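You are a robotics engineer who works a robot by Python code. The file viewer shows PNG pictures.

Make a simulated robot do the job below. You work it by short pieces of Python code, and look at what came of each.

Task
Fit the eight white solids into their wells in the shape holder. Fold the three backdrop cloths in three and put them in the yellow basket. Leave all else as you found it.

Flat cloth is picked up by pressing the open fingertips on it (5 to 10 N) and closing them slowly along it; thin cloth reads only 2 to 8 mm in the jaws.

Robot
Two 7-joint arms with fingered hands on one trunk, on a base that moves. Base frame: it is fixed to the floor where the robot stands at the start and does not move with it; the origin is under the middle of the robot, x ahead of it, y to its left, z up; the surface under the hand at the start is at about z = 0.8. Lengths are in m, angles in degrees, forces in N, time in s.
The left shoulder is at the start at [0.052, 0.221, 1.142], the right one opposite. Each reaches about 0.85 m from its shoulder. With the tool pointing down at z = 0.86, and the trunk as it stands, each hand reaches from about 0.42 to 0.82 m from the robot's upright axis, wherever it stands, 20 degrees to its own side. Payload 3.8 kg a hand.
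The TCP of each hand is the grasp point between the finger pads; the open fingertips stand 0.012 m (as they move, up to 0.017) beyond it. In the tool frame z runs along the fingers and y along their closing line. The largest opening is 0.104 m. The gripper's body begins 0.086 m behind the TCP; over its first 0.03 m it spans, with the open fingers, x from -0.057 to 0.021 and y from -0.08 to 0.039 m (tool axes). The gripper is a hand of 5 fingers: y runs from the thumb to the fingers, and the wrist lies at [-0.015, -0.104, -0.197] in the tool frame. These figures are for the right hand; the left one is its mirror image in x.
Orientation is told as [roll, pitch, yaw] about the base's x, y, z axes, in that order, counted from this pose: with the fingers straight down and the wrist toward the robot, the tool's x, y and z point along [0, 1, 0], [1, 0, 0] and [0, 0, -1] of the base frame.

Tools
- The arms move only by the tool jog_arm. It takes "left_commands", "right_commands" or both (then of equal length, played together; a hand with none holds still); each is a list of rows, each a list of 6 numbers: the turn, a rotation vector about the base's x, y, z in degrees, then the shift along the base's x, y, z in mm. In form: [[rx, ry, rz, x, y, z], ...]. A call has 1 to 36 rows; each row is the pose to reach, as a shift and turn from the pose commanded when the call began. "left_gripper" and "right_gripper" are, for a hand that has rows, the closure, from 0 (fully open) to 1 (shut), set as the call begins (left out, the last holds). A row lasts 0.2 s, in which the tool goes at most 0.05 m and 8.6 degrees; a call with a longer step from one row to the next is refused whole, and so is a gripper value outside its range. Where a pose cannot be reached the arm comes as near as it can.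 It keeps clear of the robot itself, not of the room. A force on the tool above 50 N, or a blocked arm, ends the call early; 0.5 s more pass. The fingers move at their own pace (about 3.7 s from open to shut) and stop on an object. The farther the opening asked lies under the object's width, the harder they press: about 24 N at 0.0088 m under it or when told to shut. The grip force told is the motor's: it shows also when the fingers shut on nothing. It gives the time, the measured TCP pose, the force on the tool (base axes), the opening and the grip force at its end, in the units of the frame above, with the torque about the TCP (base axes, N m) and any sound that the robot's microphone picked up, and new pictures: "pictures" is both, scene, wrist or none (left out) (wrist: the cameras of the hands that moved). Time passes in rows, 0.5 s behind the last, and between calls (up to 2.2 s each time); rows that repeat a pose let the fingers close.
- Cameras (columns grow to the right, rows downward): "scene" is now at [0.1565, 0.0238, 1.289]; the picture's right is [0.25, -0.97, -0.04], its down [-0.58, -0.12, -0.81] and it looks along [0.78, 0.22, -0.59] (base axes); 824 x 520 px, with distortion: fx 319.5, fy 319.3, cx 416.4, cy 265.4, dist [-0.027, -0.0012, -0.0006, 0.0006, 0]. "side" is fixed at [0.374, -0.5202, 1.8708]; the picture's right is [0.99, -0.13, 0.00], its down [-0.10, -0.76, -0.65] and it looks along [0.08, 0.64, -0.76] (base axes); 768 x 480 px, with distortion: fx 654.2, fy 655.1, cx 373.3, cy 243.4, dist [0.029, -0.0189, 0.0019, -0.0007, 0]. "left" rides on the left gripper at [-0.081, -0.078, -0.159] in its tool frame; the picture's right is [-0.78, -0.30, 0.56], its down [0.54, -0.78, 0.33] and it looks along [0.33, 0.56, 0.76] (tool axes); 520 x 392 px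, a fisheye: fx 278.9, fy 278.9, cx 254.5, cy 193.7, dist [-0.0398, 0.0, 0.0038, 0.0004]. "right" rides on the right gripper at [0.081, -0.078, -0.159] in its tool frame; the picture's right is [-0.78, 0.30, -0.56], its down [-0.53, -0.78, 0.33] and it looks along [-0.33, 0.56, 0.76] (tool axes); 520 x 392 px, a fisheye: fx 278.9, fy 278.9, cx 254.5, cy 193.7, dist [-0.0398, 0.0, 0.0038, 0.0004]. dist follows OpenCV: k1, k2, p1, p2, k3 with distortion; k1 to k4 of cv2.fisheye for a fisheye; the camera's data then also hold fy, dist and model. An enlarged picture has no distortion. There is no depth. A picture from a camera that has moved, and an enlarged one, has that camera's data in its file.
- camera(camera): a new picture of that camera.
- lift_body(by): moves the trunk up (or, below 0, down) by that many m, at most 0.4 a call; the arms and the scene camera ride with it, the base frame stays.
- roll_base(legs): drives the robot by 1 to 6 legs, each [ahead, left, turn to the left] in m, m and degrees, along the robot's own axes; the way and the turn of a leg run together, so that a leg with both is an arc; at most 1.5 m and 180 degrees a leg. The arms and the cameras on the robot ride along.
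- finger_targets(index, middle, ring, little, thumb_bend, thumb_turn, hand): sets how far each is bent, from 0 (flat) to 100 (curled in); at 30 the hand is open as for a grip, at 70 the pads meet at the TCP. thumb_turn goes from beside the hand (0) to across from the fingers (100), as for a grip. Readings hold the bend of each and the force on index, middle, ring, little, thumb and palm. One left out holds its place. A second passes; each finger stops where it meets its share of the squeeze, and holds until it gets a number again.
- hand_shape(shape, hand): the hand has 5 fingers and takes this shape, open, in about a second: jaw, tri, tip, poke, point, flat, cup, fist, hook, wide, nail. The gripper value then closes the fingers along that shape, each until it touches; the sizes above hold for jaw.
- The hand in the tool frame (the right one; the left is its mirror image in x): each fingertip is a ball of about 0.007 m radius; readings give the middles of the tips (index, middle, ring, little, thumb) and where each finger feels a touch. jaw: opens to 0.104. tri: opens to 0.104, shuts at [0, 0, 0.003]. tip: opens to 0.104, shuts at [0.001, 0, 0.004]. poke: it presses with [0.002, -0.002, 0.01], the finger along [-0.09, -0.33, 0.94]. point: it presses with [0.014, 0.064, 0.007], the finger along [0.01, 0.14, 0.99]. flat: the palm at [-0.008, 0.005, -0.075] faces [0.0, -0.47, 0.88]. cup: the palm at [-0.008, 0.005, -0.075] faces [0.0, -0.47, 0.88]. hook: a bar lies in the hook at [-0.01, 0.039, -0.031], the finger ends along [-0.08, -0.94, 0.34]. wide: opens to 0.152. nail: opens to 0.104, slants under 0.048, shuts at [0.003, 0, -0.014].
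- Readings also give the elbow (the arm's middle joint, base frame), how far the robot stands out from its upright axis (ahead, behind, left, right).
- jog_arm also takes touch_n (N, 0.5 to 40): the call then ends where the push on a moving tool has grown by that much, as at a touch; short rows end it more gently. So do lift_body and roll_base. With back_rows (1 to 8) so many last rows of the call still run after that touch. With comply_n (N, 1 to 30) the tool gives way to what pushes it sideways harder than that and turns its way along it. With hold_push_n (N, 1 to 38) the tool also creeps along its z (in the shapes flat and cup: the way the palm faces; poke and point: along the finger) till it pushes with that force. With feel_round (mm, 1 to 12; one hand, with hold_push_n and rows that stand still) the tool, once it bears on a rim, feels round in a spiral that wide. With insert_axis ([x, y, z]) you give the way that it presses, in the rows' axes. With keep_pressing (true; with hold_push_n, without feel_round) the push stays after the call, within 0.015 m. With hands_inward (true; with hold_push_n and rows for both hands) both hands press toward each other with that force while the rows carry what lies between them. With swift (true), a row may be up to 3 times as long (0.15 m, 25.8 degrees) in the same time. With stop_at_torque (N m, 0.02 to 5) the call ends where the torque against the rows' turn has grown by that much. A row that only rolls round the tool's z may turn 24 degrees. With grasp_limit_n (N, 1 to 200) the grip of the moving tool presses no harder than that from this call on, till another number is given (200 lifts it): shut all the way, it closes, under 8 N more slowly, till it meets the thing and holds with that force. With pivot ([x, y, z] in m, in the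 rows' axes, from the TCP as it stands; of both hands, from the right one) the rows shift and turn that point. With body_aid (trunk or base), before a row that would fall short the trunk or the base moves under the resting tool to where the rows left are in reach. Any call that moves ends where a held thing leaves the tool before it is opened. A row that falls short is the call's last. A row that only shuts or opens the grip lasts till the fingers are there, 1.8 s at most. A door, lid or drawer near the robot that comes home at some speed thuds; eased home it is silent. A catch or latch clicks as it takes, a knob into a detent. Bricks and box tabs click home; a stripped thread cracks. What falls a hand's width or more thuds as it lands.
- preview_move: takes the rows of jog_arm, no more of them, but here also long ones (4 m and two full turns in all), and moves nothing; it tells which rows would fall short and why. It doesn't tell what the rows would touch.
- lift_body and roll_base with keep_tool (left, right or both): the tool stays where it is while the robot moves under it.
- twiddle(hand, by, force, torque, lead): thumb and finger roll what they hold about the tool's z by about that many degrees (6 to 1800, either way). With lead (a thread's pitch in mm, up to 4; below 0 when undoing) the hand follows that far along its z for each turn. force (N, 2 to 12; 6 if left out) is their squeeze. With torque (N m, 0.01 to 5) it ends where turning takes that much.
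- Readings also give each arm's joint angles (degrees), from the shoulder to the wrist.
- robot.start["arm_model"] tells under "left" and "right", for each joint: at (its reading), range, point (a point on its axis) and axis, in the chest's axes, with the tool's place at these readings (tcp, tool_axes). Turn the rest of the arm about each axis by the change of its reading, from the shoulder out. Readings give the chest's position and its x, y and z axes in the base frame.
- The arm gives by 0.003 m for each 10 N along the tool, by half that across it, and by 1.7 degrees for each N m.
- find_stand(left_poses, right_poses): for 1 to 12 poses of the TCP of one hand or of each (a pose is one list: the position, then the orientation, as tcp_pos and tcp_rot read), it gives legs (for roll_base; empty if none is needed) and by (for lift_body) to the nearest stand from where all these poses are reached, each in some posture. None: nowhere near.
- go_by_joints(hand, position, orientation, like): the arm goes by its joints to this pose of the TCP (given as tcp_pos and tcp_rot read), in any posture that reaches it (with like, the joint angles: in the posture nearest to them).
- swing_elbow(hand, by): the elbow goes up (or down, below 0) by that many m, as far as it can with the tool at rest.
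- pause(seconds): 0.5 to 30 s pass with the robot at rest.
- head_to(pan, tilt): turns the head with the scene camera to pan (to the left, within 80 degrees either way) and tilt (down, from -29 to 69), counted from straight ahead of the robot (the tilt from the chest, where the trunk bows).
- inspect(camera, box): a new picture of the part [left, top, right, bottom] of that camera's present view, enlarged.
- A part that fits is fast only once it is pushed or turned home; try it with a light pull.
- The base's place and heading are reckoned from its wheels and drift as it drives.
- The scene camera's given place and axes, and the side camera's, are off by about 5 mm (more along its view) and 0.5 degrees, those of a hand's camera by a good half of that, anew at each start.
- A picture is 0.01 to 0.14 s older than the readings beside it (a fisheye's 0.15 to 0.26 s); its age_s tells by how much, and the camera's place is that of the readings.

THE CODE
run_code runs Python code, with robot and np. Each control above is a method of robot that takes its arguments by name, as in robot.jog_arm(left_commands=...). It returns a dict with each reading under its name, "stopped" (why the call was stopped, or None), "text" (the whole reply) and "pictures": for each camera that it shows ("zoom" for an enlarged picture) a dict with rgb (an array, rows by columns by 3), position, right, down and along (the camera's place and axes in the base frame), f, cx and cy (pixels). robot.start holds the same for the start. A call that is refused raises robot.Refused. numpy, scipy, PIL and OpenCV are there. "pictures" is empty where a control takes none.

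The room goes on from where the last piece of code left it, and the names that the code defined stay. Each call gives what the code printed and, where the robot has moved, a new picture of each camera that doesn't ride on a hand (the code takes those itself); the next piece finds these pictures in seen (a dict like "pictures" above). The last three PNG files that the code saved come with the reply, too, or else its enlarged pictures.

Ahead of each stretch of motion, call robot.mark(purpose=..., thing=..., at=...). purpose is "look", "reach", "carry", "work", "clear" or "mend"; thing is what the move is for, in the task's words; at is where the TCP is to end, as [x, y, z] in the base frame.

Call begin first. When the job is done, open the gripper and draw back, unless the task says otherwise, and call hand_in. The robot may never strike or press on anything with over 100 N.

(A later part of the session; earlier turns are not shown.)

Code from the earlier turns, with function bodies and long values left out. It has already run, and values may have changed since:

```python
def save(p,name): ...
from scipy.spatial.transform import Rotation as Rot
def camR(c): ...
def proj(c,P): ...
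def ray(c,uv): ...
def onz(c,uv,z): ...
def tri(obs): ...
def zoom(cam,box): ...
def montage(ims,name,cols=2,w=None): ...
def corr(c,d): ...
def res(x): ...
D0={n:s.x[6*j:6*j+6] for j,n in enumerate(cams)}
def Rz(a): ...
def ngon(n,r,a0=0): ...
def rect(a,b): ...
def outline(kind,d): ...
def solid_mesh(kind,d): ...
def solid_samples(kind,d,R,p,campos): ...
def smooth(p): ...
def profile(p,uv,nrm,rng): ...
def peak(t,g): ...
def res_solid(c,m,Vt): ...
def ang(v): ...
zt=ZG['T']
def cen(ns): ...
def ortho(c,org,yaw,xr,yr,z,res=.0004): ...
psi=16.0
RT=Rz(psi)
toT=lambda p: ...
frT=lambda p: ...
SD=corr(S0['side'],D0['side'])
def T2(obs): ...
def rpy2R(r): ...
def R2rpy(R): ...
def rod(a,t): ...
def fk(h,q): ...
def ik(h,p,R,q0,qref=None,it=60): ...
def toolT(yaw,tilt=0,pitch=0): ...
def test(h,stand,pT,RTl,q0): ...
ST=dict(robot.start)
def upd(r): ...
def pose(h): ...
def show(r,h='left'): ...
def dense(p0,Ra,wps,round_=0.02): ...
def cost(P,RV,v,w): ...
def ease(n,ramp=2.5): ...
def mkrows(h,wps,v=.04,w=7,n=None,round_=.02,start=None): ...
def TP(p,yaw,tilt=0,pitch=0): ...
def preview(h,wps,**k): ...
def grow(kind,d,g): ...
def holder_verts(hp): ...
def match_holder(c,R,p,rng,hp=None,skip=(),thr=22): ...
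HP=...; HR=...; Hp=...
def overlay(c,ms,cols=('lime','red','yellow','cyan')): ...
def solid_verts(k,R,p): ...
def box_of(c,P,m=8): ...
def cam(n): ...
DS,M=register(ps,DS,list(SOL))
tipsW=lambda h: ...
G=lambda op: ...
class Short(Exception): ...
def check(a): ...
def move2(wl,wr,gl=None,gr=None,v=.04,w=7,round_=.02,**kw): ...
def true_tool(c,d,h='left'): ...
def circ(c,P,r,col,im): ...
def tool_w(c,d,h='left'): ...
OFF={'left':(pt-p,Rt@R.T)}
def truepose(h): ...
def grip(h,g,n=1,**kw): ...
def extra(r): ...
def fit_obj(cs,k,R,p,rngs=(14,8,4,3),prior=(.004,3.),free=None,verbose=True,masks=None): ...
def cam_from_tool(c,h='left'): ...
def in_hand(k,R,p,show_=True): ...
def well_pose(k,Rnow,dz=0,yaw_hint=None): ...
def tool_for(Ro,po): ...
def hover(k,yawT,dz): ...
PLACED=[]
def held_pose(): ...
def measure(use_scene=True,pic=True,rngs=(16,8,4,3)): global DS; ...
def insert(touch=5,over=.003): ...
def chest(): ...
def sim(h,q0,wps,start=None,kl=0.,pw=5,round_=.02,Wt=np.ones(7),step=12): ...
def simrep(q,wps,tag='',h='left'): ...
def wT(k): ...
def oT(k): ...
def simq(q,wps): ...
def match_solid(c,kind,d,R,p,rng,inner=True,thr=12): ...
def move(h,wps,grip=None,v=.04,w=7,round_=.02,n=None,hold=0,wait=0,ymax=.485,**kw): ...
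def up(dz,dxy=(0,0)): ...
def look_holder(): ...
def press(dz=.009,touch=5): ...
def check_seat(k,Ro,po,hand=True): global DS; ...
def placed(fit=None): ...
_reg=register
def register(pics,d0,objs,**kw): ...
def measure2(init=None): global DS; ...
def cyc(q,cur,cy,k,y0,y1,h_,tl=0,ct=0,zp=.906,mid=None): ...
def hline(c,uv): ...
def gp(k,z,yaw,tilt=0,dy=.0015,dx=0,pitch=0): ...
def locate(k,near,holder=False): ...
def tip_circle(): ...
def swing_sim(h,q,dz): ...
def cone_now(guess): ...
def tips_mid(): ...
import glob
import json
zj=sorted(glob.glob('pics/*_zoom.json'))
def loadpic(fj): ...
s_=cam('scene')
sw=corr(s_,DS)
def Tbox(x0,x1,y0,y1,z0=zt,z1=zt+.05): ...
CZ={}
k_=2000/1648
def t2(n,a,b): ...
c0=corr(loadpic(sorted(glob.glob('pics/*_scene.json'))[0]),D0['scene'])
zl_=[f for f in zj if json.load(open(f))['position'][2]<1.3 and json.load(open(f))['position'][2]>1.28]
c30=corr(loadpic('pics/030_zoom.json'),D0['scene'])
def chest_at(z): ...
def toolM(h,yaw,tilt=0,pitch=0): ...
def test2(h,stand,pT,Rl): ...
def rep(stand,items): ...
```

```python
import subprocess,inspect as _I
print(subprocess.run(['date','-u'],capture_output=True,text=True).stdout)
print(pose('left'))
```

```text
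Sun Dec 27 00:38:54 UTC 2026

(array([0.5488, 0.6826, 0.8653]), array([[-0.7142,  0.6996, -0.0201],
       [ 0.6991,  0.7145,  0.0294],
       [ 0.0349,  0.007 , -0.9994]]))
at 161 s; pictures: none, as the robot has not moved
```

```python
c1=cam('scene'); c2=cam('side'); c3=cam('left')
save(c1['rgb'],'a.png') if 0 else None
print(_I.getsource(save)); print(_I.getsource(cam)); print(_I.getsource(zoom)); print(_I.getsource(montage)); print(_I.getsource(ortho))
from PIL import Image
Image.fromarray(c1['rgb']).save('a.png');Image.fromarray(c2['rgb']).save('b.png');Image.fromarray(c3['rgb']).save('c.png')
print({k:v for k,v in ST.items()})
```

```text
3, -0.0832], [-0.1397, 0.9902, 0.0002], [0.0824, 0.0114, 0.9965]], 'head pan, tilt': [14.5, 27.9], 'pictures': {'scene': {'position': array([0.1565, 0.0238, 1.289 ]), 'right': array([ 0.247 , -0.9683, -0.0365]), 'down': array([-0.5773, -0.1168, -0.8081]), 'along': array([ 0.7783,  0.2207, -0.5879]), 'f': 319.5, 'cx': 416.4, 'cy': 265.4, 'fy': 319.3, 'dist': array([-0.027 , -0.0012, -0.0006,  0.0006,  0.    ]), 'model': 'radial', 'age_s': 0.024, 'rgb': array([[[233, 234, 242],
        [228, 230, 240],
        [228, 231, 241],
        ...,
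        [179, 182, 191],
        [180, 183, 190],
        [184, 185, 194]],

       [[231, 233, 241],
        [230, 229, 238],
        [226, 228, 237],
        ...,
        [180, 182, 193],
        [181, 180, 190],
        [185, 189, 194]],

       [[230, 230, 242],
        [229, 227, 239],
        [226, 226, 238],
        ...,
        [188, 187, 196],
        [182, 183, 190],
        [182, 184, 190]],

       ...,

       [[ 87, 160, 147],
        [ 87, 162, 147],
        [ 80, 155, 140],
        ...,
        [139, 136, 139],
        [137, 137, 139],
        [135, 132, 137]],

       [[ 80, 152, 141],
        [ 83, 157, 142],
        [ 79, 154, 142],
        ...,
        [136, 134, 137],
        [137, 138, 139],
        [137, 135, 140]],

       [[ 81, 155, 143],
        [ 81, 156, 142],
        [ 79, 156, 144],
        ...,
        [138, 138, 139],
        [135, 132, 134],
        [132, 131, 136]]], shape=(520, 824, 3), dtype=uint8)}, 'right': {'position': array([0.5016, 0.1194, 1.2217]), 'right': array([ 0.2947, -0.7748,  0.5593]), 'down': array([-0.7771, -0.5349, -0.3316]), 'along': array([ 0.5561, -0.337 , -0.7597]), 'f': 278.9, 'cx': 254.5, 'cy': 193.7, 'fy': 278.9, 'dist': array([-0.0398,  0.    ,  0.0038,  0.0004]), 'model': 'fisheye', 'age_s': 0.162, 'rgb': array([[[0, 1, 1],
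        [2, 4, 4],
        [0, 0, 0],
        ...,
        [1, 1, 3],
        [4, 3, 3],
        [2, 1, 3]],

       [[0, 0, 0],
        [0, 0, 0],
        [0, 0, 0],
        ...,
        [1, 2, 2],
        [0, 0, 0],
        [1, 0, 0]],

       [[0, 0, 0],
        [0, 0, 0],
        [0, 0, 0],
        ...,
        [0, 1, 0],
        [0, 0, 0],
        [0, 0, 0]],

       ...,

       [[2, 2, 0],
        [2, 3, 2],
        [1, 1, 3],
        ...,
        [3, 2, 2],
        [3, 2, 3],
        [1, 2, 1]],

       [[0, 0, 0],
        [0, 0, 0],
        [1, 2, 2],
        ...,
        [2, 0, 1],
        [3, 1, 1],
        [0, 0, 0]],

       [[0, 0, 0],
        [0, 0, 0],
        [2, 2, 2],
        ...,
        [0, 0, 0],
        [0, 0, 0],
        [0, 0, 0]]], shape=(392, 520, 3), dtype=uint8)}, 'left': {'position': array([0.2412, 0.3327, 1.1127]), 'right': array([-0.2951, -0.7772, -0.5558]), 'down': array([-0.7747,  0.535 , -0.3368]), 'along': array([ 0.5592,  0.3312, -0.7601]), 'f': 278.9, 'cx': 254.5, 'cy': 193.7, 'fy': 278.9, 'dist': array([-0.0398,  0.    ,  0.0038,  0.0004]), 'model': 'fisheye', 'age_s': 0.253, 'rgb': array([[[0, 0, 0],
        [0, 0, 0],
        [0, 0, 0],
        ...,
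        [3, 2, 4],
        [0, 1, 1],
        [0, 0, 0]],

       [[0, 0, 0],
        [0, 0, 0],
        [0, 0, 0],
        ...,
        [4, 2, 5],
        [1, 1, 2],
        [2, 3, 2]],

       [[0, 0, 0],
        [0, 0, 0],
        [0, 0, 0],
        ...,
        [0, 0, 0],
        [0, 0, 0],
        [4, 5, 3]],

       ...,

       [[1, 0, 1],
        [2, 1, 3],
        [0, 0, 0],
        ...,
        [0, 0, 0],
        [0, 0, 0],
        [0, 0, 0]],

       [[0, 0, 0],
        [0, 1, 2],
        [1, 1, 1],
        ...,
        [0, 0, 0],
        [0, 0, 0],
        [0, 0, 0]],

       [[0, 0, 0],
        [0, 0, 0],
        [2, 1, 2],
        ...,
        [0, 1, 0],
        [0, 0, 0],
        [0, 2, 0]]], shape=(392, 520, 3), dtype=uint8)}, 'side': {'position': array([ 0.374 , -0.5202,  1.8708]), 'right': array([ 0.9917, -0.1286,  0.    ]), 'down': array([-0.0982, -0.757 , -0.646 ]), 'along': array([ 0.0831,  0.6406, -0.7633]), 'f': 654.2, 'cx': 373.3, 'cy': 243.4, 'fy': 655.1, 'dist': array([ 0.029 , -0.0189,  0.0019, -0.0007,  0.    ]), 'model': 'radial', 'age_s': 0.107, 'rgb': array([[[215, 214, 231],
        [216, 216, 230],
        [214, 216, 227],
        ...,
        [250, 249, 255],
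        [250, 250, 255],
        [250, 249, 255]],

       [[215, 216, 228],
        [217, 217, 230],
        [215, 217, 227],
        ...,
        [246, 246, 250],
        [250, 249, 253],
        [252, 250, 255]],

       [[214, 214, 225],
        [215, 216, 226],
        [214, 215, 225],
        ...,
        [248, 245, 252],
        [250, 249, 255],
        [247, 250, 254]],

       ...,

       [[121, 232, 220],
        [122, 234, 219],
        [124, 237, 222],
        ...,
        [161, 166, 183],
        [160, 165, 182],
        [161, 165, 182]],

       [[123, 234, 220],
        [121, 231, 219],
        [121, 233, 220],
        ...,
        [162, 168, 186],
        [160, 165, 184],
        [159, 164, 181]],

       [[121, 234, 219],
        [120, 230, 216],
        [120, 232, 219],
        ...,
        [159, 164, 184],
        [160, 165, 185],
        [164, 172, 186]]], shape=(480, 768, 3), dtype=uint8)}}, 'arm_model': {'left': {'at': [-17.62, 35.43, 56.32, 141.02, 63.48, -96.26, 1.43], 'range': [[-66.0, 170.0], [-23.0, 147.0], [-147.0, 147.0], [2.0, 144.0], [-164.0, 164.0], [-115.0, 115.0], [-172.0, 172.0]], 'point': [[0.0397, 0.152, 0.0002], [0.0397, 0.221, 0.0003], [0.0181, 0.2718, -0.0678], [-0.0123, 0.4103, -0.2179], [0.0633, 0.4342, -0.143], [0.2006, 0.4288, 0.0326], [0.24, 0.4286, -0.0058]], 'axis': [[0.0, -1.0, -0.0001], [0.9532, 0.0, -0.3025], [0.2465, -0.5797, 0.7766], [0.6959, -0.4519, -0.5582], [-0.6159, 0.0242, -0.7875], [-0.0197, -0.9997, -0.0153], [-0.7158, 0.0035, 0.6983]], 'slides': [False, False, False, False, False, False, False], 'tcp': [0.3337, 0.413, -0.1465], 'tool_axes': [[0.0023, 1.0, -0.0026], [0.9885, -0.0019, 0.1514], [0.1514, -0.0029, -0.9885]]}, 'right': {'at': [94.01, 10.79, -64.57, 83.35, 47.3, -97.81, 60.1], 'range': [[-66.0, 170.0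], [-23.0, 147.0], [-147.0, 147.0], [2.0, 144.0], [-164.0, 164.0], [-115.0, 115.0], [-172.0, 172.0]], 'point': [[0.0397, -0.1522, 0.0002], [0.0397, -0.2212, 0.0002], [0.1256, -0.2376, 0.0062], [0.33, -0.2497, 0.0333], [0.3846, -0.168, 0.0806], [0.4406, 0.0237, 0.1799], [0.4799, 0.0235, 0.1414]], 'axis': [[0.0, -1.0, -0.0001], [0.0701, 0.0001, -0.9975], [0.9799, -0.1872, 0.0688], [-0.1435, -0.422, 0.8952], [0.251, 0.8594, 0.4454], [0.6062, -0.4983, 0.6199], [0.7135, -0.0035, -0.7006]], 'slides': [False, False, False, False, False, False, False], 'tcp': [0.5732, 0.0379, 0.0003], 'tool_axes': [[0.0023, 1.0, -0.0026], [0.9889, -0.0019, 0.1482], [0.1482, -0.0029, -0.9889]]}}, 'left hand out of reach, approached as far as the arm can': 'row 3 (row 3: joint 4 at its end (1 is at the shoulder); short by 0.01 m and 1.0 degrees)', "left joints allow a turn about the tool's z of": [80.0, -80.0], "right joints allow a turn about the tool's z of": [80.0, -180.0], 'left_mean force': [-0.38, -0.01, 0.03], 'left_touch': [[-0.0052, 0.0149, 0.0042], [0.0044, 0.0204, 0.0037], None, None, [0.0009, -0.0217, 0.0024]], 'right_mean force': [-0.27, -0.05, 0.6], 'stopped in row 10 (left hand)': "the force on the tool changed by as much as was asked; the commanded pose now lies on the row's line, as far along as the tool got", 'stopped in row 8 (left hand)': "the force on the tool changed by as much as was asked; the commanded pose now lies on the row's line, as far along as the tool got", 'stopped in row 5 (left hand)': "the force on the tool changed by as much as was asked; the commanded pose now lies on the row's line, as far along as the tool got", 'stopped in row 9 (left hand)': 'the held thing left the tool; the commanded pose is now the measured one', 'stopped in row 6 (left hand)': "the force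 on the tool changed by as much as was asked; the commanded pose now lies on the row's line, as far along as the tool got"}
at 161 s; pictures: a.png, b.png, c.png
```

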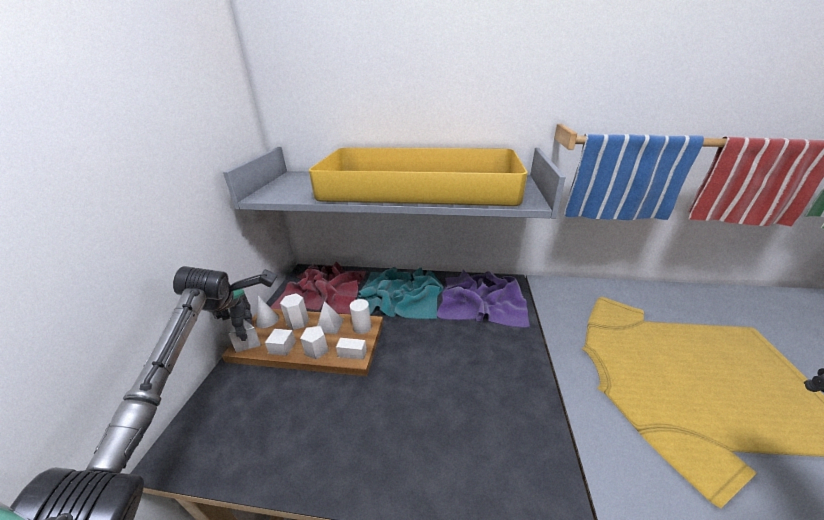

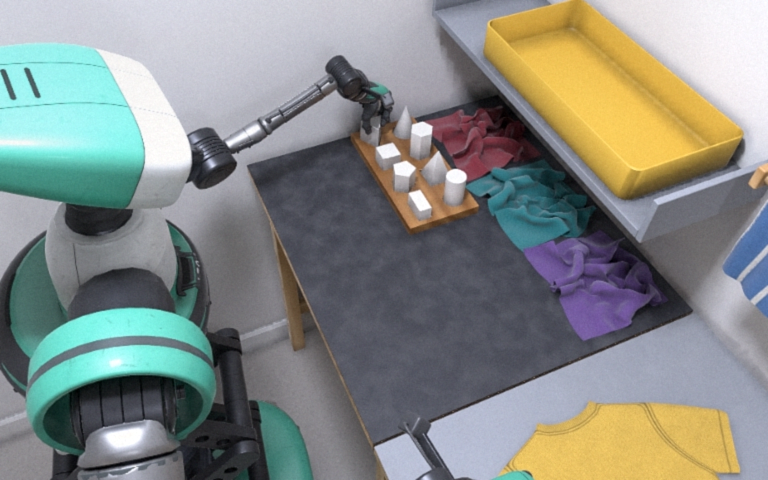

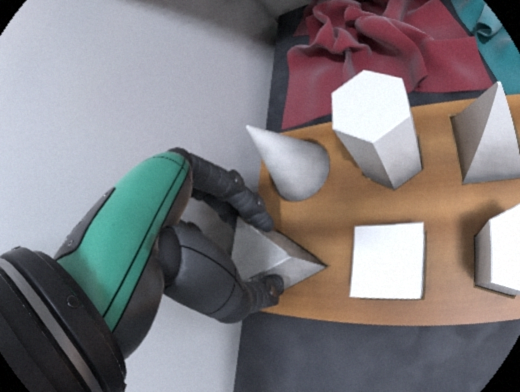

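```python
pt,Rt=truepose('left'); print(toT(pt))
for end in [((0.66,0.26,1.03),-20,0,10),((0.64,0.24,1.03),-30,0,10),((0.62,0.22,1.03),-35,0,10)]:
    wps=[up(0.075),TP(*end)]
    simrep(ST['left_joint angles'],wps,str(end))
print(ST['left_joint angles'],ST['right_joint angles'],toT(pose('right')[0]))
```

```text
[0.7134 0.5076 0.8641]
((0.66, 0.26, 1.03), -20, 0, 10) q [ 25.  46.  -1. 117.  49. -80.  10.] elbow end [0.29 0.45 1.03] max y 0.45 min z 1.00 q4 79..117 q6 min -84 q2 min 35
((0.64, 0.24, 1.03), -30, 0, 10) q [ 23.  48.  -1. 118.  57. -78.   3.] elbow end [0.28 0.46 1.03] max y 0.46 min z 1.00 q4 79..118 q6 min -84 q2 min 35
((0.62, 0.22, 1.03), -35, 0, 10) q [ 22.  50.  -1. 122.  61. -77.   2.] elbow end [0.28 0.46 1.03] max y 0.46 min z 1.00 q4 79..122 q6 min -84 q2 min 35
[26.1, 34.2, 10.3, 78.3, 12.7, -72.3, 21.4] [-3.4, 60.4, 29.2, 120.2, 67.3, -83.2, 6.3] [ 0.4697 -0.4208  1.0298]
at 161 s; pictures: none, as the robot has not moved
```

```python
placed()
robot.mark(purpose='clear',thing='white triangular prism',at=frT([0.66,0.26,1.03]).tolist())
r=grip('left',G(0.060),n=3,grasp_limit_n=200)
print(extra(r))
```

```text
t 163.0 stop None | T [0.7157 0.5046 0.8633] rpyT [ 2.  -0.3 29.5] F [-0.5, -0.2, 0.1] open 0.0591 grip 0.0 ff [0.0, 0.0, 0.0, 0.1, 0.1, 0.0] q [26.1, 34.1, 10.2, 78.2, 12.7, -72.3, 21.4] elb [0.3  0.4  0.99]
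None
at 163 s; pictures: scene, side
```

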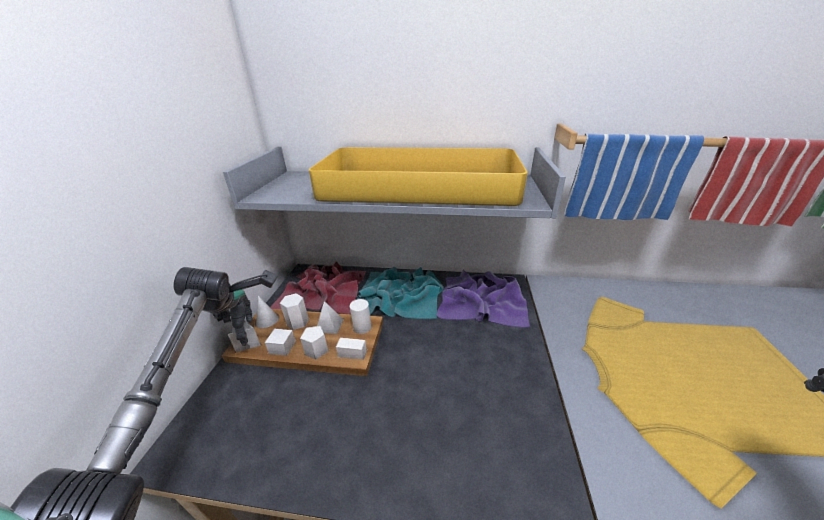

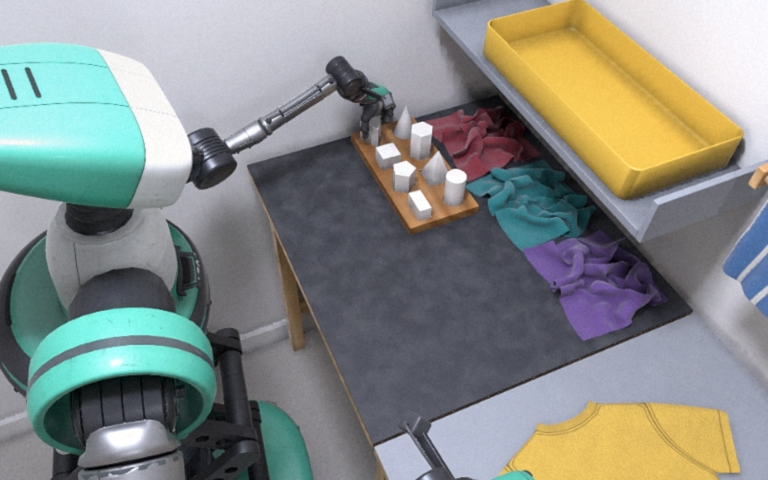

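```python
r=move('left',[up(0.09),TP((0.66,0.24,1.04),-25,0,10)],v=.04,w=7,round_=.018)
z=zoom('side',[330,80,510,240]); Image.fromarray(z['rgb']).save('a.png')
```

```text
t 166.1 stop None | T [0.6615 0.2366 1.0416] rpyT [ -0.4 -10.5 -25.1] F [0.0, 0.0, 0.0] open 0.0591 grip 0.1 ff [0.0, 0.0, 0.1, 0.1, 0.0, 0.0] q [29.2, 31.9, 3.4, 115.7, 43.4, -89.6, -0.7] elb [0.32 0.39 0.99]
at 166 s; pictures: scene, side, a.png
```

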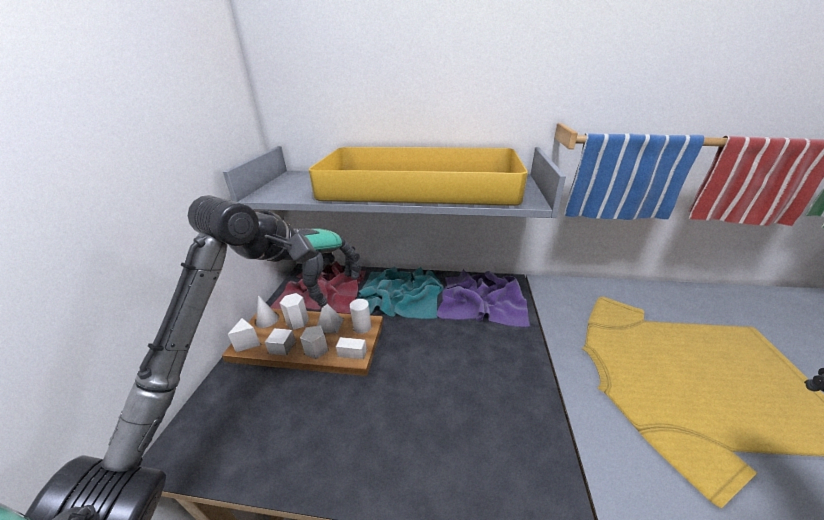

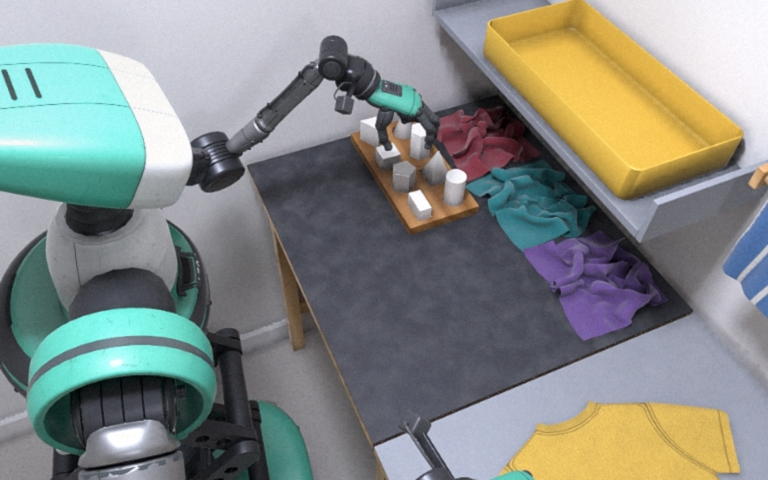

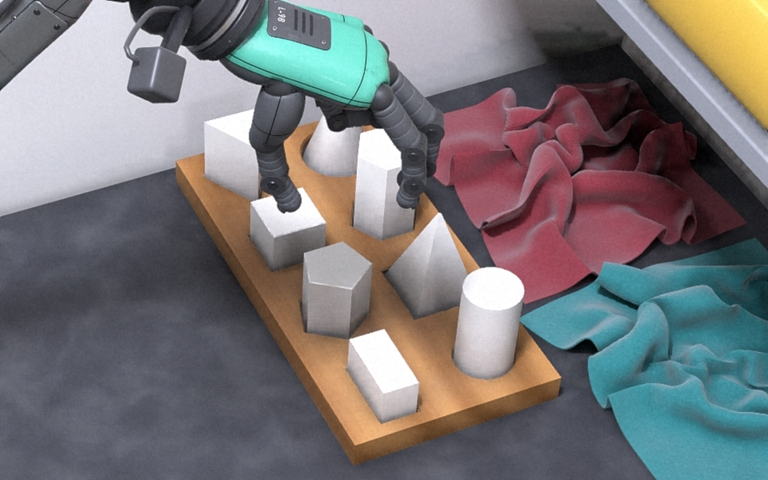

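```python
print({k:v for k,v in ST.items() if ('stand' in k or 'chest' in k or 'base' in k or 'trunk' in k) and k!='pictures'})
for cz in (1.15,1.21):
  rep([0.20,0.06,0,cz],[('pL','left',(0.89,0.055,0.812),(-35,0,0)),('pR','right',(0.878,-0.132,0.812),(-35,0,0)),
   ('hangL','left',(0.80,0.17,1.2),(-35,0,20)),('hangR','right',(0.80,-0.17,1.2),(-35,0,20)),
   ('nearL','left',(0.52,0.17,0.90),(-35,0,0)),('nearR','right',(0.52,-0.17,0.90),(-35,0,0)),
   ('near2L','left',(0.56,0.17,0.82),(0,0,0)),('near2R','right',(0.56,-0.17,0.82),(0,0,0)),
   ('farL','left',(0.78,0.17,0.812),(0,0,0)),('farR','right',(0.78,-0.17,0.812),(0,0,0)),
   ('bL','left',(0.96,0.29,1.135),(0,0,20)),('bR','right',(0.96,-0.03,1.135),(0,0,20)),
   ('bL45','left',(0.96,0.29,1.135),(-45,0,20)),('bR45','right',(0.96,-0.03,1.135),(-45,0,20)),
   ('bL0','left',(0.96,0.29,1.135),(0,0,10)),('bR0','right',(0.96,-0.03,1.135),(0,0,10)),
   ])
```

```text
{'trunk travel left (down, up)': [-0.279, 0.177], 'stands out': [0.59, 0.36, 0.45, 0.55], 'chest position': [0.0824, 0.0635, 1.2076], 'chest axes': [[0.9867, 0.1391, -0.0842], [-0.1396, 0.9902, 0.0], [0.0833, 0.0117, 0.9965]]}
[0.2, 0.06, 0, 1.15]
  pL         left  [ 65.  -2. -35.  43.  35. -59. -12.] err 0.0000 elbow [0.51 0.25 1.01]
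  pR         right [ 54.  13. -14.  60.  38. -71. -31.] err 0.0000 elbow [ 0.48 -0.22  0.96]
  hangL      left  [ 81.  27. -26.  93.  59. -88.   6.] err 0.0000 elbow [0.51 0.4  1.09]
  hangR      right [ 78.  39. -19.  89.  70. -88.  -6.] err 0.0000 elbow [ 0.48 -0.34  1.09]
  nearL      left  [  5.  40. -15. 143.  36. -92.  17.] err 0.0908 elbow [0.27 0.46 0.91]
  nearR      right [-22.  42.  27. 143.  61. -82.  -5.] err 0.0670 elbow [ 0.17 -0.37  0.95]
  near2L     left  [ -8.   9. -24. 142. -14. -90.  22.] err 0.0000 elbow [0.2  0.31 0.86]
  near2R     right [-16.  19.   3. 143.  12. -83.  14.] err 0.0229 elbow [ 0.16 -0.26  0.88]
  farL       left  [ 33.  10. -24.  97.   4. -82.  25.] err 0.0000 elbow [0.4  0.32 0.89]
  farR       right [ 28.  16.  -8. 100.  13. -80.  10.] err 0.0000 elbow [ 0.37 -0.24  0.89]
  bL         left  [ 80.  10. -12.  62.  13. -76.   5.] err 0.0000 elbow [0.53 0.33 1.08]
  bR         right [ 86.   3. -29.  57.  12. -75.  23.] err 0.0000 elbow [ 0.54 -0.16  1.11]
  bL45       left  [107.  14. -29.   8.  74. -72. -56.] err 0.0102 elbow [0.53 0.34 1.22]
  bR45       right [ 98.   2.  -8.  25.  46. -71. -41.] err 0.0001 elbow [ 0.54 -0.17  1.17]
  bL0        left  [ 91.   7. -11.  45.  12. -80.   2.] err 0.0000 elbow [0.54 0.31 1.14]
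  bR0        right [ 96.  -3. -25.  37.  14. -77.  18.] err 0.0000 elbow [ 0.54 -0.13  1.16]
[0.2, 0.06, 0, 1.21]
  pL         left  [ 67. -10. -28.  18.  34. -44. -24.] err 0.0107 elbow [0.5  0.22 1.1 ]
  pR         right [ 55.   9. -11.  40.  37. -60. -41.] err 0.0000 elbow [ 0.47 -0.2   1.04]
  hangL      left  [ 67.  24. -22.  95.  53. -84.   2.] err 0.0000 elbow [0.49 0.39 1.1 ]
  hangR      right [ 64.  35. -13.  91.  64. -85. -11.] err 0.0000 elbow [ 0.46 -0.32  1.11]
  nearL      left  [ -8.  27. -15. 143.  25. -85.   2.] err 0.0254 elbow [0.2  0.41 0.94]
  nearR      right [-23.  32.  16. 143.  50. -79. -15.] err 0.0077 elbow [ 0.15 -0.32  0.98]
  near2L     left  [-12.  12. -24. 132. -12. -79.  27.] err 0.0000 elbow [0.18 0.33 0.92]
  near2R     right [-21.  16.   0. 135.   8. -72.  12.] err 0.0000 elbow [ 0.14 -0.24  0.94]
  farL       left  [ 29.   9. -25.  86.   3. -71.  26.] err 0.0000 elbow [0.38 0.31 0.95]
  farR       right [ 24.  14.  -9.  89.  11. -69.   9.] err 0.0000 elbow [ 0.35 -0.23  0.95]
  bL         left  [ 71.  10. -11.  60.  12. -68.   5.] err 0.0000 elbow [0.51 0.33 1.12]
  bR         right [ 77.   2. -29.  55.  10. -67.  24.] err 0.0000 elbow [ 0.52 -0.16  1.14]
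  bL45       left  [100.  12.   3.   3.  45. -68. -64.] err 0.0169 elbow [0.51 0.34 1.26]
  bR45       right [ 95.  -0.  -3.  12.  44. -62. -50.] err 0.0017 elbow [ 0.53 -0.16  1.24]
  bL0        left  [ 83.   7. -10.  43.  12. -73.   2.] err 0.0000 elbow [0.52 0.31 1.17]
  bR0        right [ 88.  -4. -25.  34.  12. -70.  18.] err 0.0000 elbow [ 0.53 -0.13  1.2 ]
at 166 s; pictures: none, as the robot has not moved
```

```python
d=np.array([0.195-0.102,0.06-0.035,0]); leg=Rz(8-4)@d; print(leg)
robot.mark(purpose='reach',thing='purple backdrop cloth',at=frT([0.89,0.055,0.812]).tolist())
r=upd(robot.roll_base(legs=[[round(leg[0],4),round(leg[1],4),8.0]])); print(r['stopped']); print(r['text'][:1500])
```

```text
[0.091  0.0314 0.    ]
None
time: 168.1
left_tcp_pos: [0.5991, 0.526, 1.0414]
left_tcp_rot: [-0.4, -10.4, -0.9]
left_ft_force: [-0.3, -0.1, 0.1]
left_wrist_torque: [0.01, -0.05, 0.03]
left_opening: 0.0591
left_grasp_force: 0.0
left_shape: tri
left_bend: [47.0, 47.0, 95.0, 96.0, 48.0, 100.0]
left_finger forces: [0.0, 0.1, 0.0, 0.1, 0.0, 0.0]
left_fingertips: [[-0.0092, 0.0366, 0.0038], [0.0088, 0.0377, 0.0042], [0.0247, -0.0072, -0.0554], [0.036, -0.0094, -0.0616], [0.0005, -0.0383, 0.0036]]
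left_joint angles: [29.1, 32.0, 3.5, 115.6, 43.5, -89.6, -0.8]
left_elbow: [0.2219, 0.522, 0.9922]
right_tcp_pos: [0.6938, -0.1528, 1.03]
right_tcp_rot: [0.1, -0.1, 24.4]
right_ft_force: [-0.3, -0.4, -0.1]
right_wrist_torque: [0.05, -0.06, 0.01]
right_opening: 0.1037
right_grasp_force: 0.0
right_shape: jaw
right_bend: [30.0, 30.0, 30.0, 30.0, 30.0, 97.0]
right_finger forces: [0.0, 0.1, 0.0, 0.0, 0.0, 0.1]
right_fingertips: [[0.0056, 0.0578, 0.003], [-0.0115, 0.0595, 0.0044], [-0.0283, 0.059, 0.0], [-0.043, 0.0572, -0.0193], [0.001, -0.0589, 0.0016]]
right_joint angles: [-3.4, 60.5, 29.3, 120.2, 67.4, -83.3, 6.4]
right_elbow: [0.345, -0.3371, 1.071]
trunk travel left (down, up): [-0.279, 0.177]
robot x, y, heading: [0.1725, 0.1153, 16.2]
stands out: [0.59, 0.34, 0.45, 0.55]
chest position: [0.1651, 0.1125, 1.2074]
chest axes: [[0.9567, 0.2789, -0.0836], [-0.2799, 0.96, 0.0002], [0.0803, 0.0232, 0.9965]]
head pan, tilt: [14.5, 27.9]
at 168 s; pictures: scene, side
```

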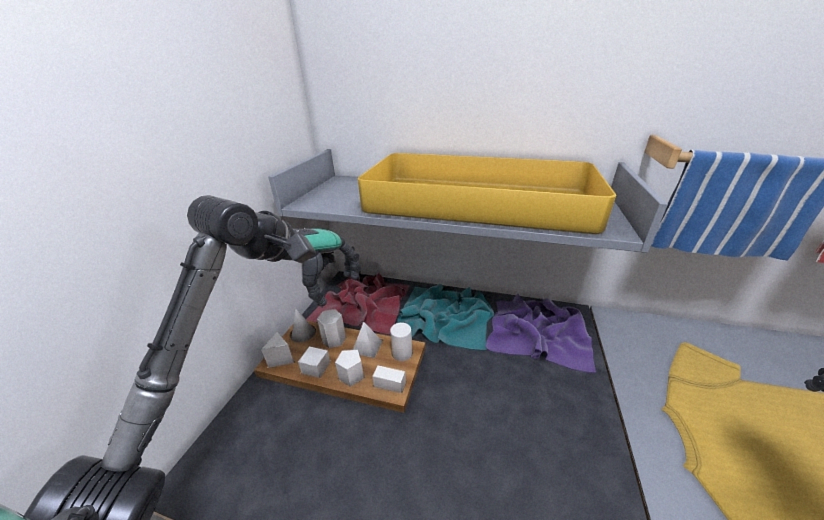

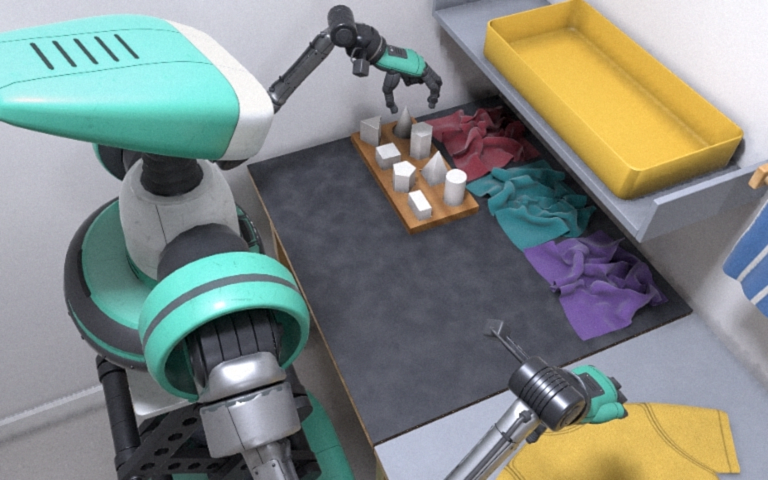

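```python
r=upd(robot.lift_body(by=-0.06)); show(r,'left'); show(r,'right'); print(ST['chest position'],toT(ST['robot x, y, heading'][:2]+[0]))
r=upd(robot.head_to(pan=-4,tilt=40))
```

```text
t 169.4 stop None | T [0.7205 0.3409 0.9829] rpyT [ -0.3 -10.3 -16.9] F [0.0, -0.2, -0.1] open 0.0591 grip 0.1 ff [0.0, 0.1, 0.1, 0.0, 0.1, 0.1] q [29.8, 43.5, 1.0, 119.7, 51.3, -84.3, 6.9] elb [0.35 0.49 0.95]
t 169.4 stop None | T [ 0.6255 -0.3384  0.9715] rpyT [ 0.1 -0.2  8.3] F [-0.1, -0.4, 0.4] open 0.1037 grip 0.1 ff [0.0, 0.1, 0.1, 0.0, 0.1, 0.0] q [1.6, 54.1, 33.0, 123.5, 65.0, -89.9, 4.1] elb [ 0.26 -0.4   0.98]
[0.1834, 0.1179, 1.1455] [0.1976 0.0633 0.    ]
at 171 s; pictures: scene, side
```

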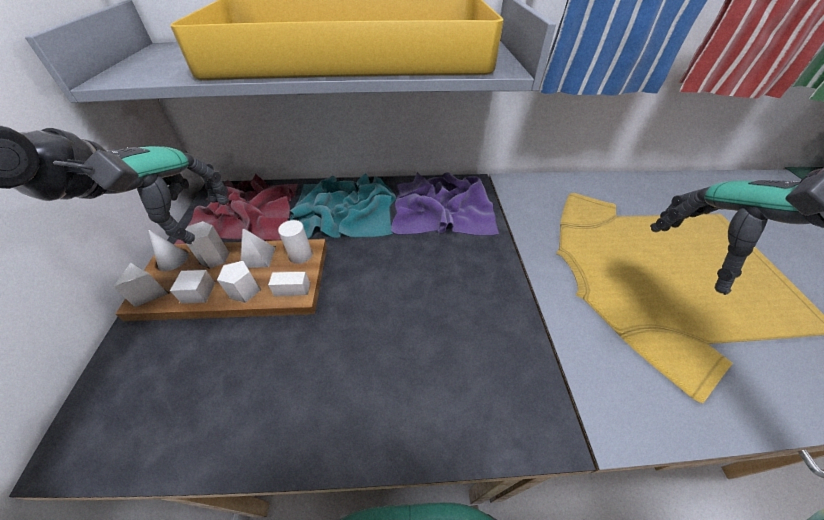

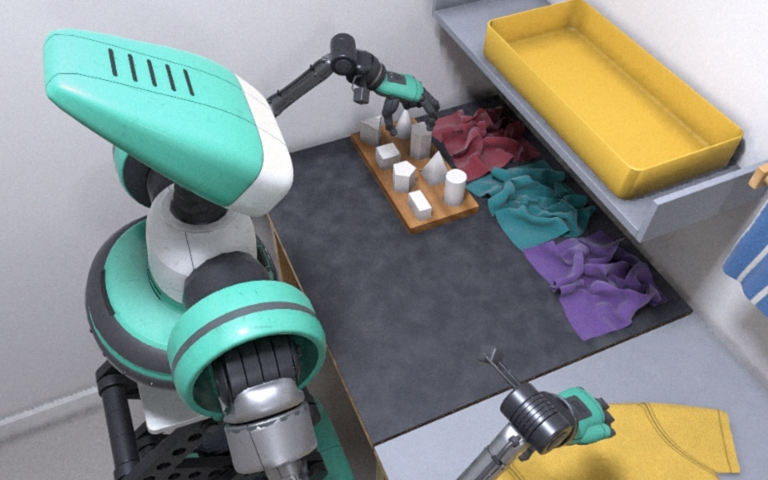

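```python
print(DS)
za,zb=look_holder()
```

```text
[-0.001  -0.0022  0.0089  0.0002 -0.0028  0.0099]
at 171 s; pictures: b.png
```

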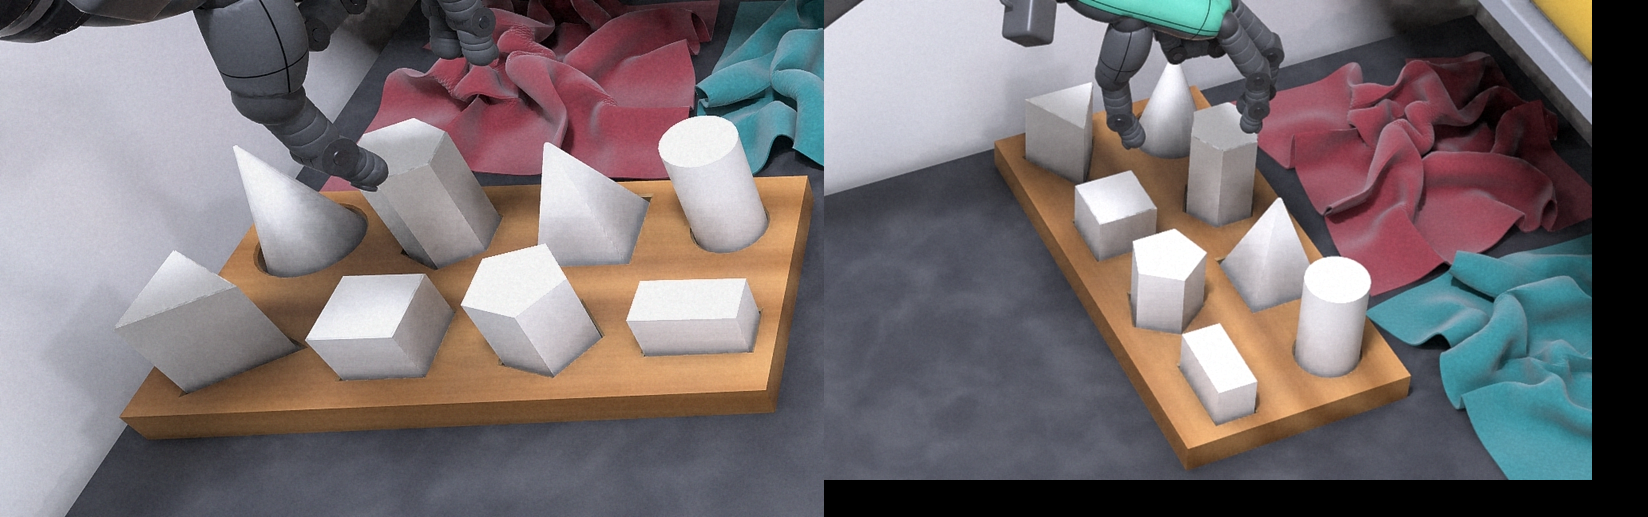

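```python
from PIL import ImageDraw
def reg_scene():
    global DS
    s_=cam('scene'); HV=holder_verts(HP)[0]@HR.T+Hp
    za=zoom('scene',box_of(corr(s_,DS),HV,8)); DS,_=_reg([za,s_],DS,['box','cube','pent'],rngs=(12,6,3,2.5),skip=PLACED,prior=(.004,.5))
reg_scene()
def grid(im,xr,yr,res,step=.05):
    im=Image.fromarray(im) if isinstance(im,np.ndarray) else im; d=ImageDraw.Draw(im)
    for x in np.arange(np.ceil(xr[0]/step)*step,xr[1],step):
        v=(xr[1]-x)/res; d.text((2,v-10),'%.2f'%x,fill='yellow')
        for y in np.arange(np.ceil(yr[0]/step)*step,yr[1],step):
            u=(yr[1]-y)/res; d.line([u-4,v,u+4,v],fill='yellow'); d.line([u,v-4,u,v+4],fill='yellow')
    for y in np.arange(np.ceil(yr[0]/step)*step,yr[1],step): d.text(((yr[1]-y)/res+2,2),'%.2f'%y,fill='yellow')
    return im
def zc(n,P,m=4):
    d=DS if n=='scene' else D0['side']; c=corr(cam(n),d); return corr(zoom(n,box_of(c,P,m)),d)
def tops(xr,yr,res=.0005,z=None,name='a.png',raw='b.png',cols=2,step=.05,z1=None):
    z=zt+.002 if z is None else z
    P=Tbox(*xr,*yr,z,z1 or z+.02); cs=[zc(n,P) for n in ('scene','side')]
    montage([grid(ortho(c,[0,0],psi,xr,yr,z,res),xr,yr,res,step) for c in cs],name,cols)
    if raw: montage([c['rgb'] for c in cs],raw,2)
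    return cs
cs=tops((0.82,1.10),(-0.19,0.13),.0004)
```

```text
reg [ 0.2 -3.7  6.9] [ 0.24 -0.34  0.69] n 542 med 0.31 inl 0.93
at 171 s; pictures: a.png, b.png
```

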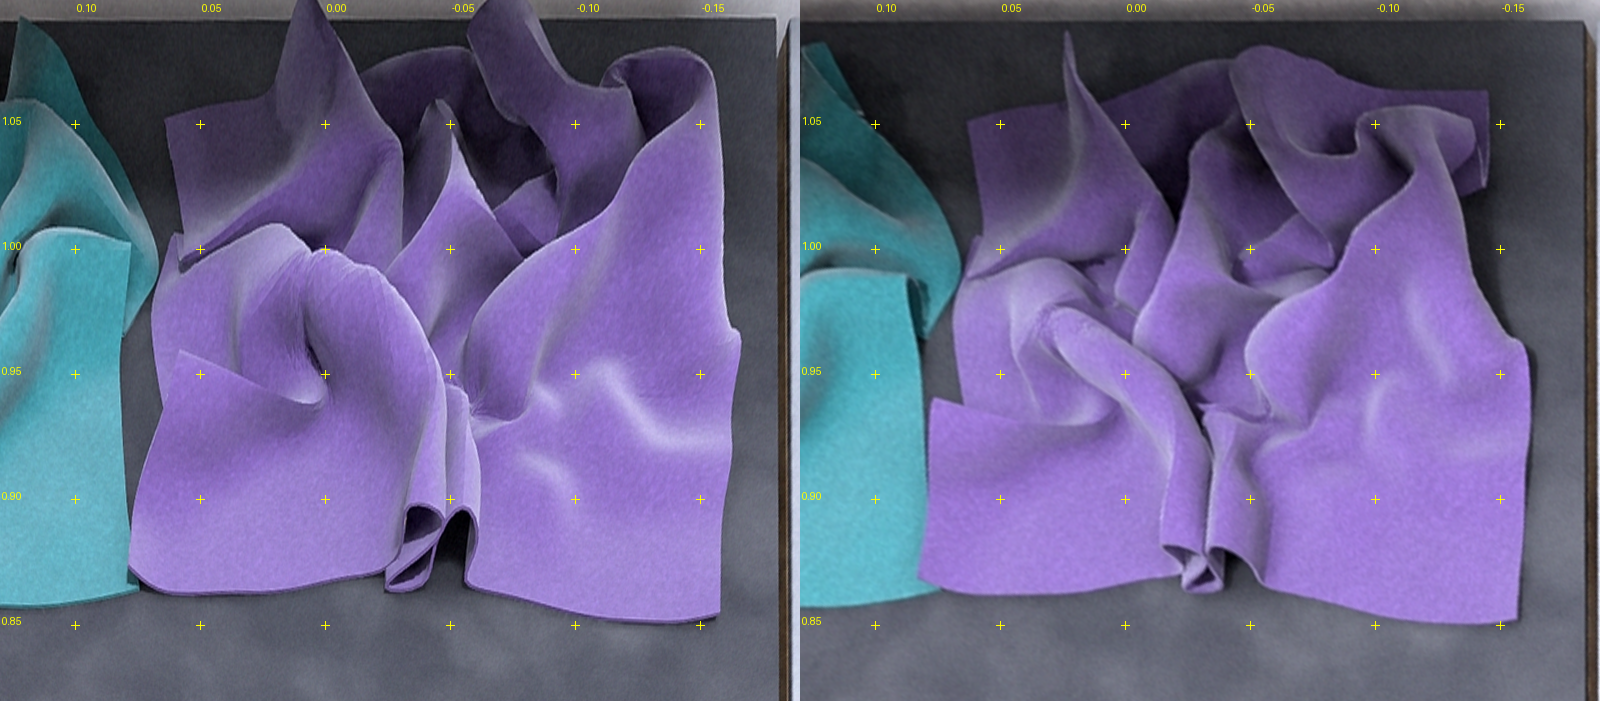

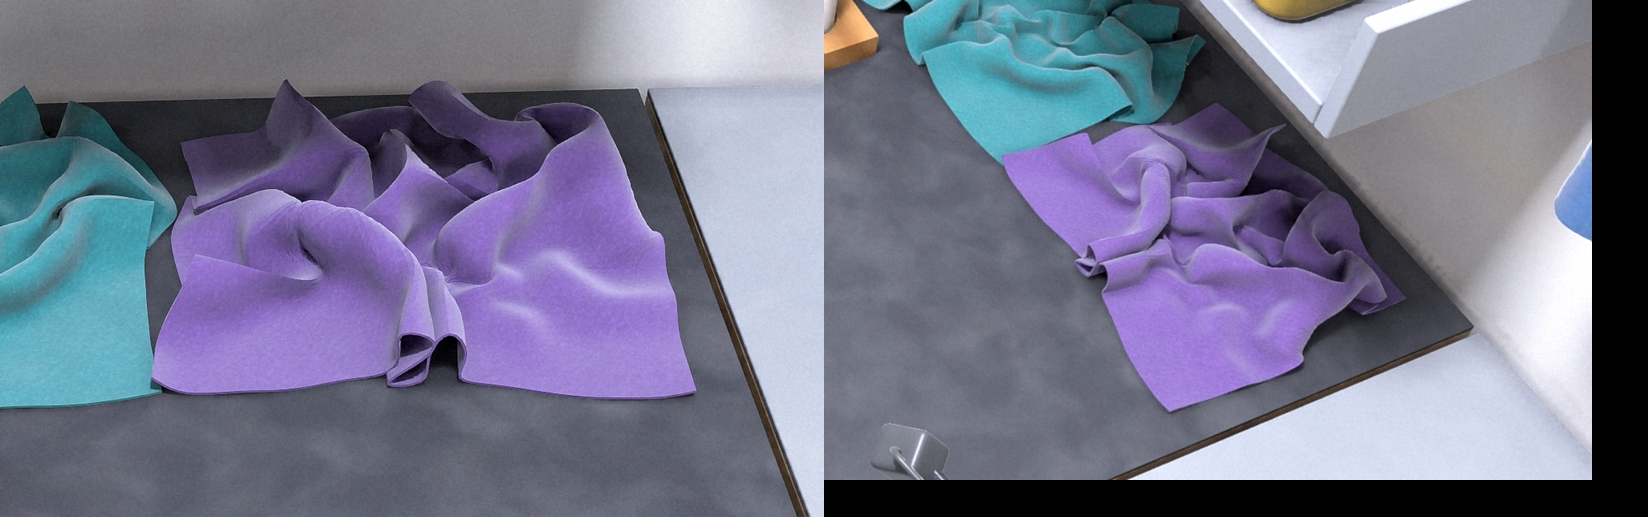

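```python
print(OFF)
def WL(p,yaw=0,tilt=0,pitch=0): return (frT(p),RT@toolM('left',yaw,tilt,pitch))
def WR(p,yaw=0,tilt=0,pitch=0): return (frT(p),RT@toolM('right',yaw,tilt,pitch))
def brief(r,hs=('left','right')):
    print('t',ST['time'],'stop',r['stopped'])
    for h in hs:
        p,R=truepose(h); print(' ',h[0],'T',toT(p).round(4),'rpy',R2rpy(RT.T@R).round(0),'F',toT(ST[h+'_ft_force']).round(1),'op',ST[h+'_opening'],'grip',ST[h+'_grasp_force'],'ff',ST[h+'_finger forces'],'q',np.round(ST[h+'_joint angles']).astype(int),'elb',toT(ST[h+'_elbow']).round(2))
    e=extra(r)
    if e: print(e)
def mv(wl=None,wr=None,gl=None,gr=None,v=.04,w=7,round_=.02,hold=0,wait=0,n=None,ymax=.50,dry=False,**kw):
    W={h:w_ for h,w_ in (('left',wl),('right',wr)) if w_}
    n=n or max(len(mkrows(h,w_,v,w,None,round_,start=truepose(h))) for h,w_ in W.items()); a={}
    for h,w_ in W.items():
        rows=mkrows(h,w_,v,w,n,round_,start=truepose(h)); a[h+'_commands']=[[0]*6]*wait+rows+[rows[-1]]*hold
    check(a)
    if wl:
        o=sim('left',ST['left_joint angles'],wl,kl=3,pw=3,round_=round_); ey=max(e[1] for _,e in o)
        if dry: print('rows',n,'elbow y max',ey)
        if ey>ymax: raise Short('elbow y %.3f'%ey)
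    if dry: return a
    if gl is not None: a['left_gripper']=float(gl)
    if gr is not None: a['right_gripper']=float(gr)
    r=upd(robot.jog_arm(**a,**kw)); brief(r,list(W)); return r
pL=np.array([0.897,0.046,zt+.028]); pR=np.array([0.885,-0.126,zt+.028])
wl=[WL((0.80,0.13,0.93),-35,0,4),WL(pL+[-.01,0,.03],-40),WL(pL,-40)]; wr=[WR((0.78,-0.19,0.92),-30),WR(pR+[-.01,0,.03],-40),WR(pR,-40)]
mv(wl,wr,dry=True);
```

```text
{'left': (array([-0.003 ,  0.002 , -0.0012]), array([[ 1.    , -0.0044,  0.0082],
       [ 0.0044,  1.    ,  0.0012],
       [-0.0082, -0.0012,  1.    ]]))}
rows 13 elbow y max 0.484096542366801
at 171 s; pictures: scene, side
```

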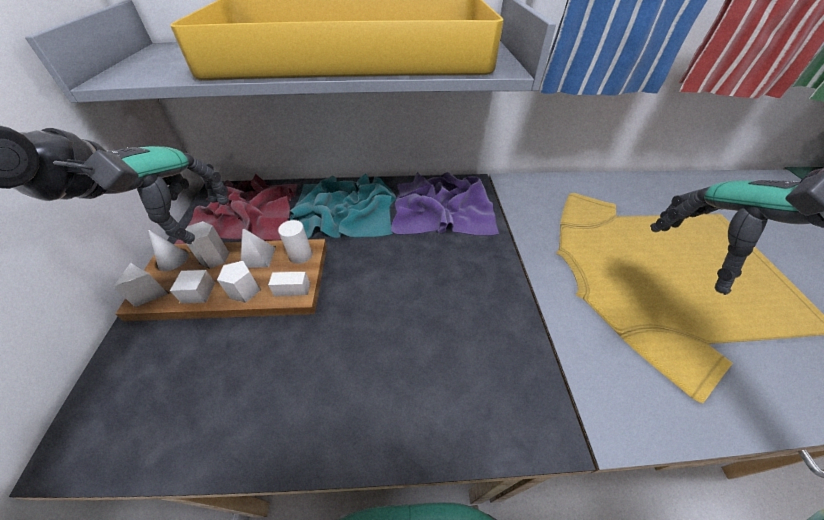

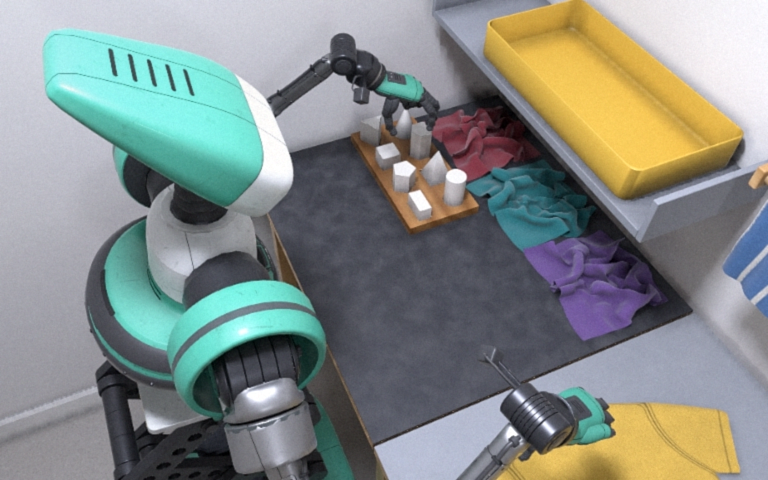

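```python
robot.mark(purpose='reach',thing='purple backdrop cloth (front corners)',at=frT([0.897,0.046,0.812]).tolist())
upd(robot.hand_shape(shape='tri',hand='right'))
r=mv(wl,wr,gl=G(.042),gr=G(.042))
def tipsW(h):
    p,R=truepose(h); return p+np.array(ST[h+'_fingertips'])[[0,1,4]]@R.T
def look_tips(m=.035,name='a.png',hs=('left','right')):
    ims=[]
    for n in ('scene','side'):
        for h in hs:
            Tp=tipsW(h); c0=toT(Tp.mean(0)); c=zc(n,Tbox(c0[0]-m-.01,c0[0]+m+.01,c0[1]-m-.01,c0[1]+m+.01,c0[2]-.025,c0[2]+.02))
            im=Image.fromarray(c['rgb']); d=ImageDraw.Draw(im)
            for t in Tp:
                u,v=proj(c,t[None])[0]; rr=.007*c['f']/np.linalg.norm(t-c['position']); d.ellipse([u-rr,v-rr,u+rr,v+rr],outline='lime')
            ims.append(im)
    montage(ims,name,len(hs))
look_tips()
montage([cam('left')['rgb'],cam('right')['rgb']],'b.png')
print(toT(tipsW('left')),toT(tipsW('right')))
```

```text
t 174.6 stop None
  l T [0.8966 0.0465 0.8294] rpy [ -0.  -0. -40.] F [-0.3  0.3  0.2] op 0.0421 grip 0.1 ff [0.0, 0.0, 0.1, 0.0, 0.0, 0.0] q [ 75  -4 -44  32  50 -55 -19] elb [0.52 0.24 1.04]
  r T [ 0.885  -0.1254  0.829 ] rpy [ 0.  0. 40.] F [-0.1 -0.4  0.3] op 0.0416 grip 0.1 ff [0.0, 0.0, 0.0, 0.0, 0.1, 0.1] q [ 63  22 -32  54  57 -66 -31] elb [ 0.49 -0.25  1.  ]
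[[0.9128 0.0229 0.8258]
 [0.9239 0.0355 0.8255]
 [0.8748 0.0649 0.8276]] [[ 0.9008 -0.1006  0.8246]
 [ 0.9126 -0.1139  0.8246]
 [ 0.8624 -0.1443  0.8256]]
at 175 s; pictures: scene, side, a.png, b.png
```

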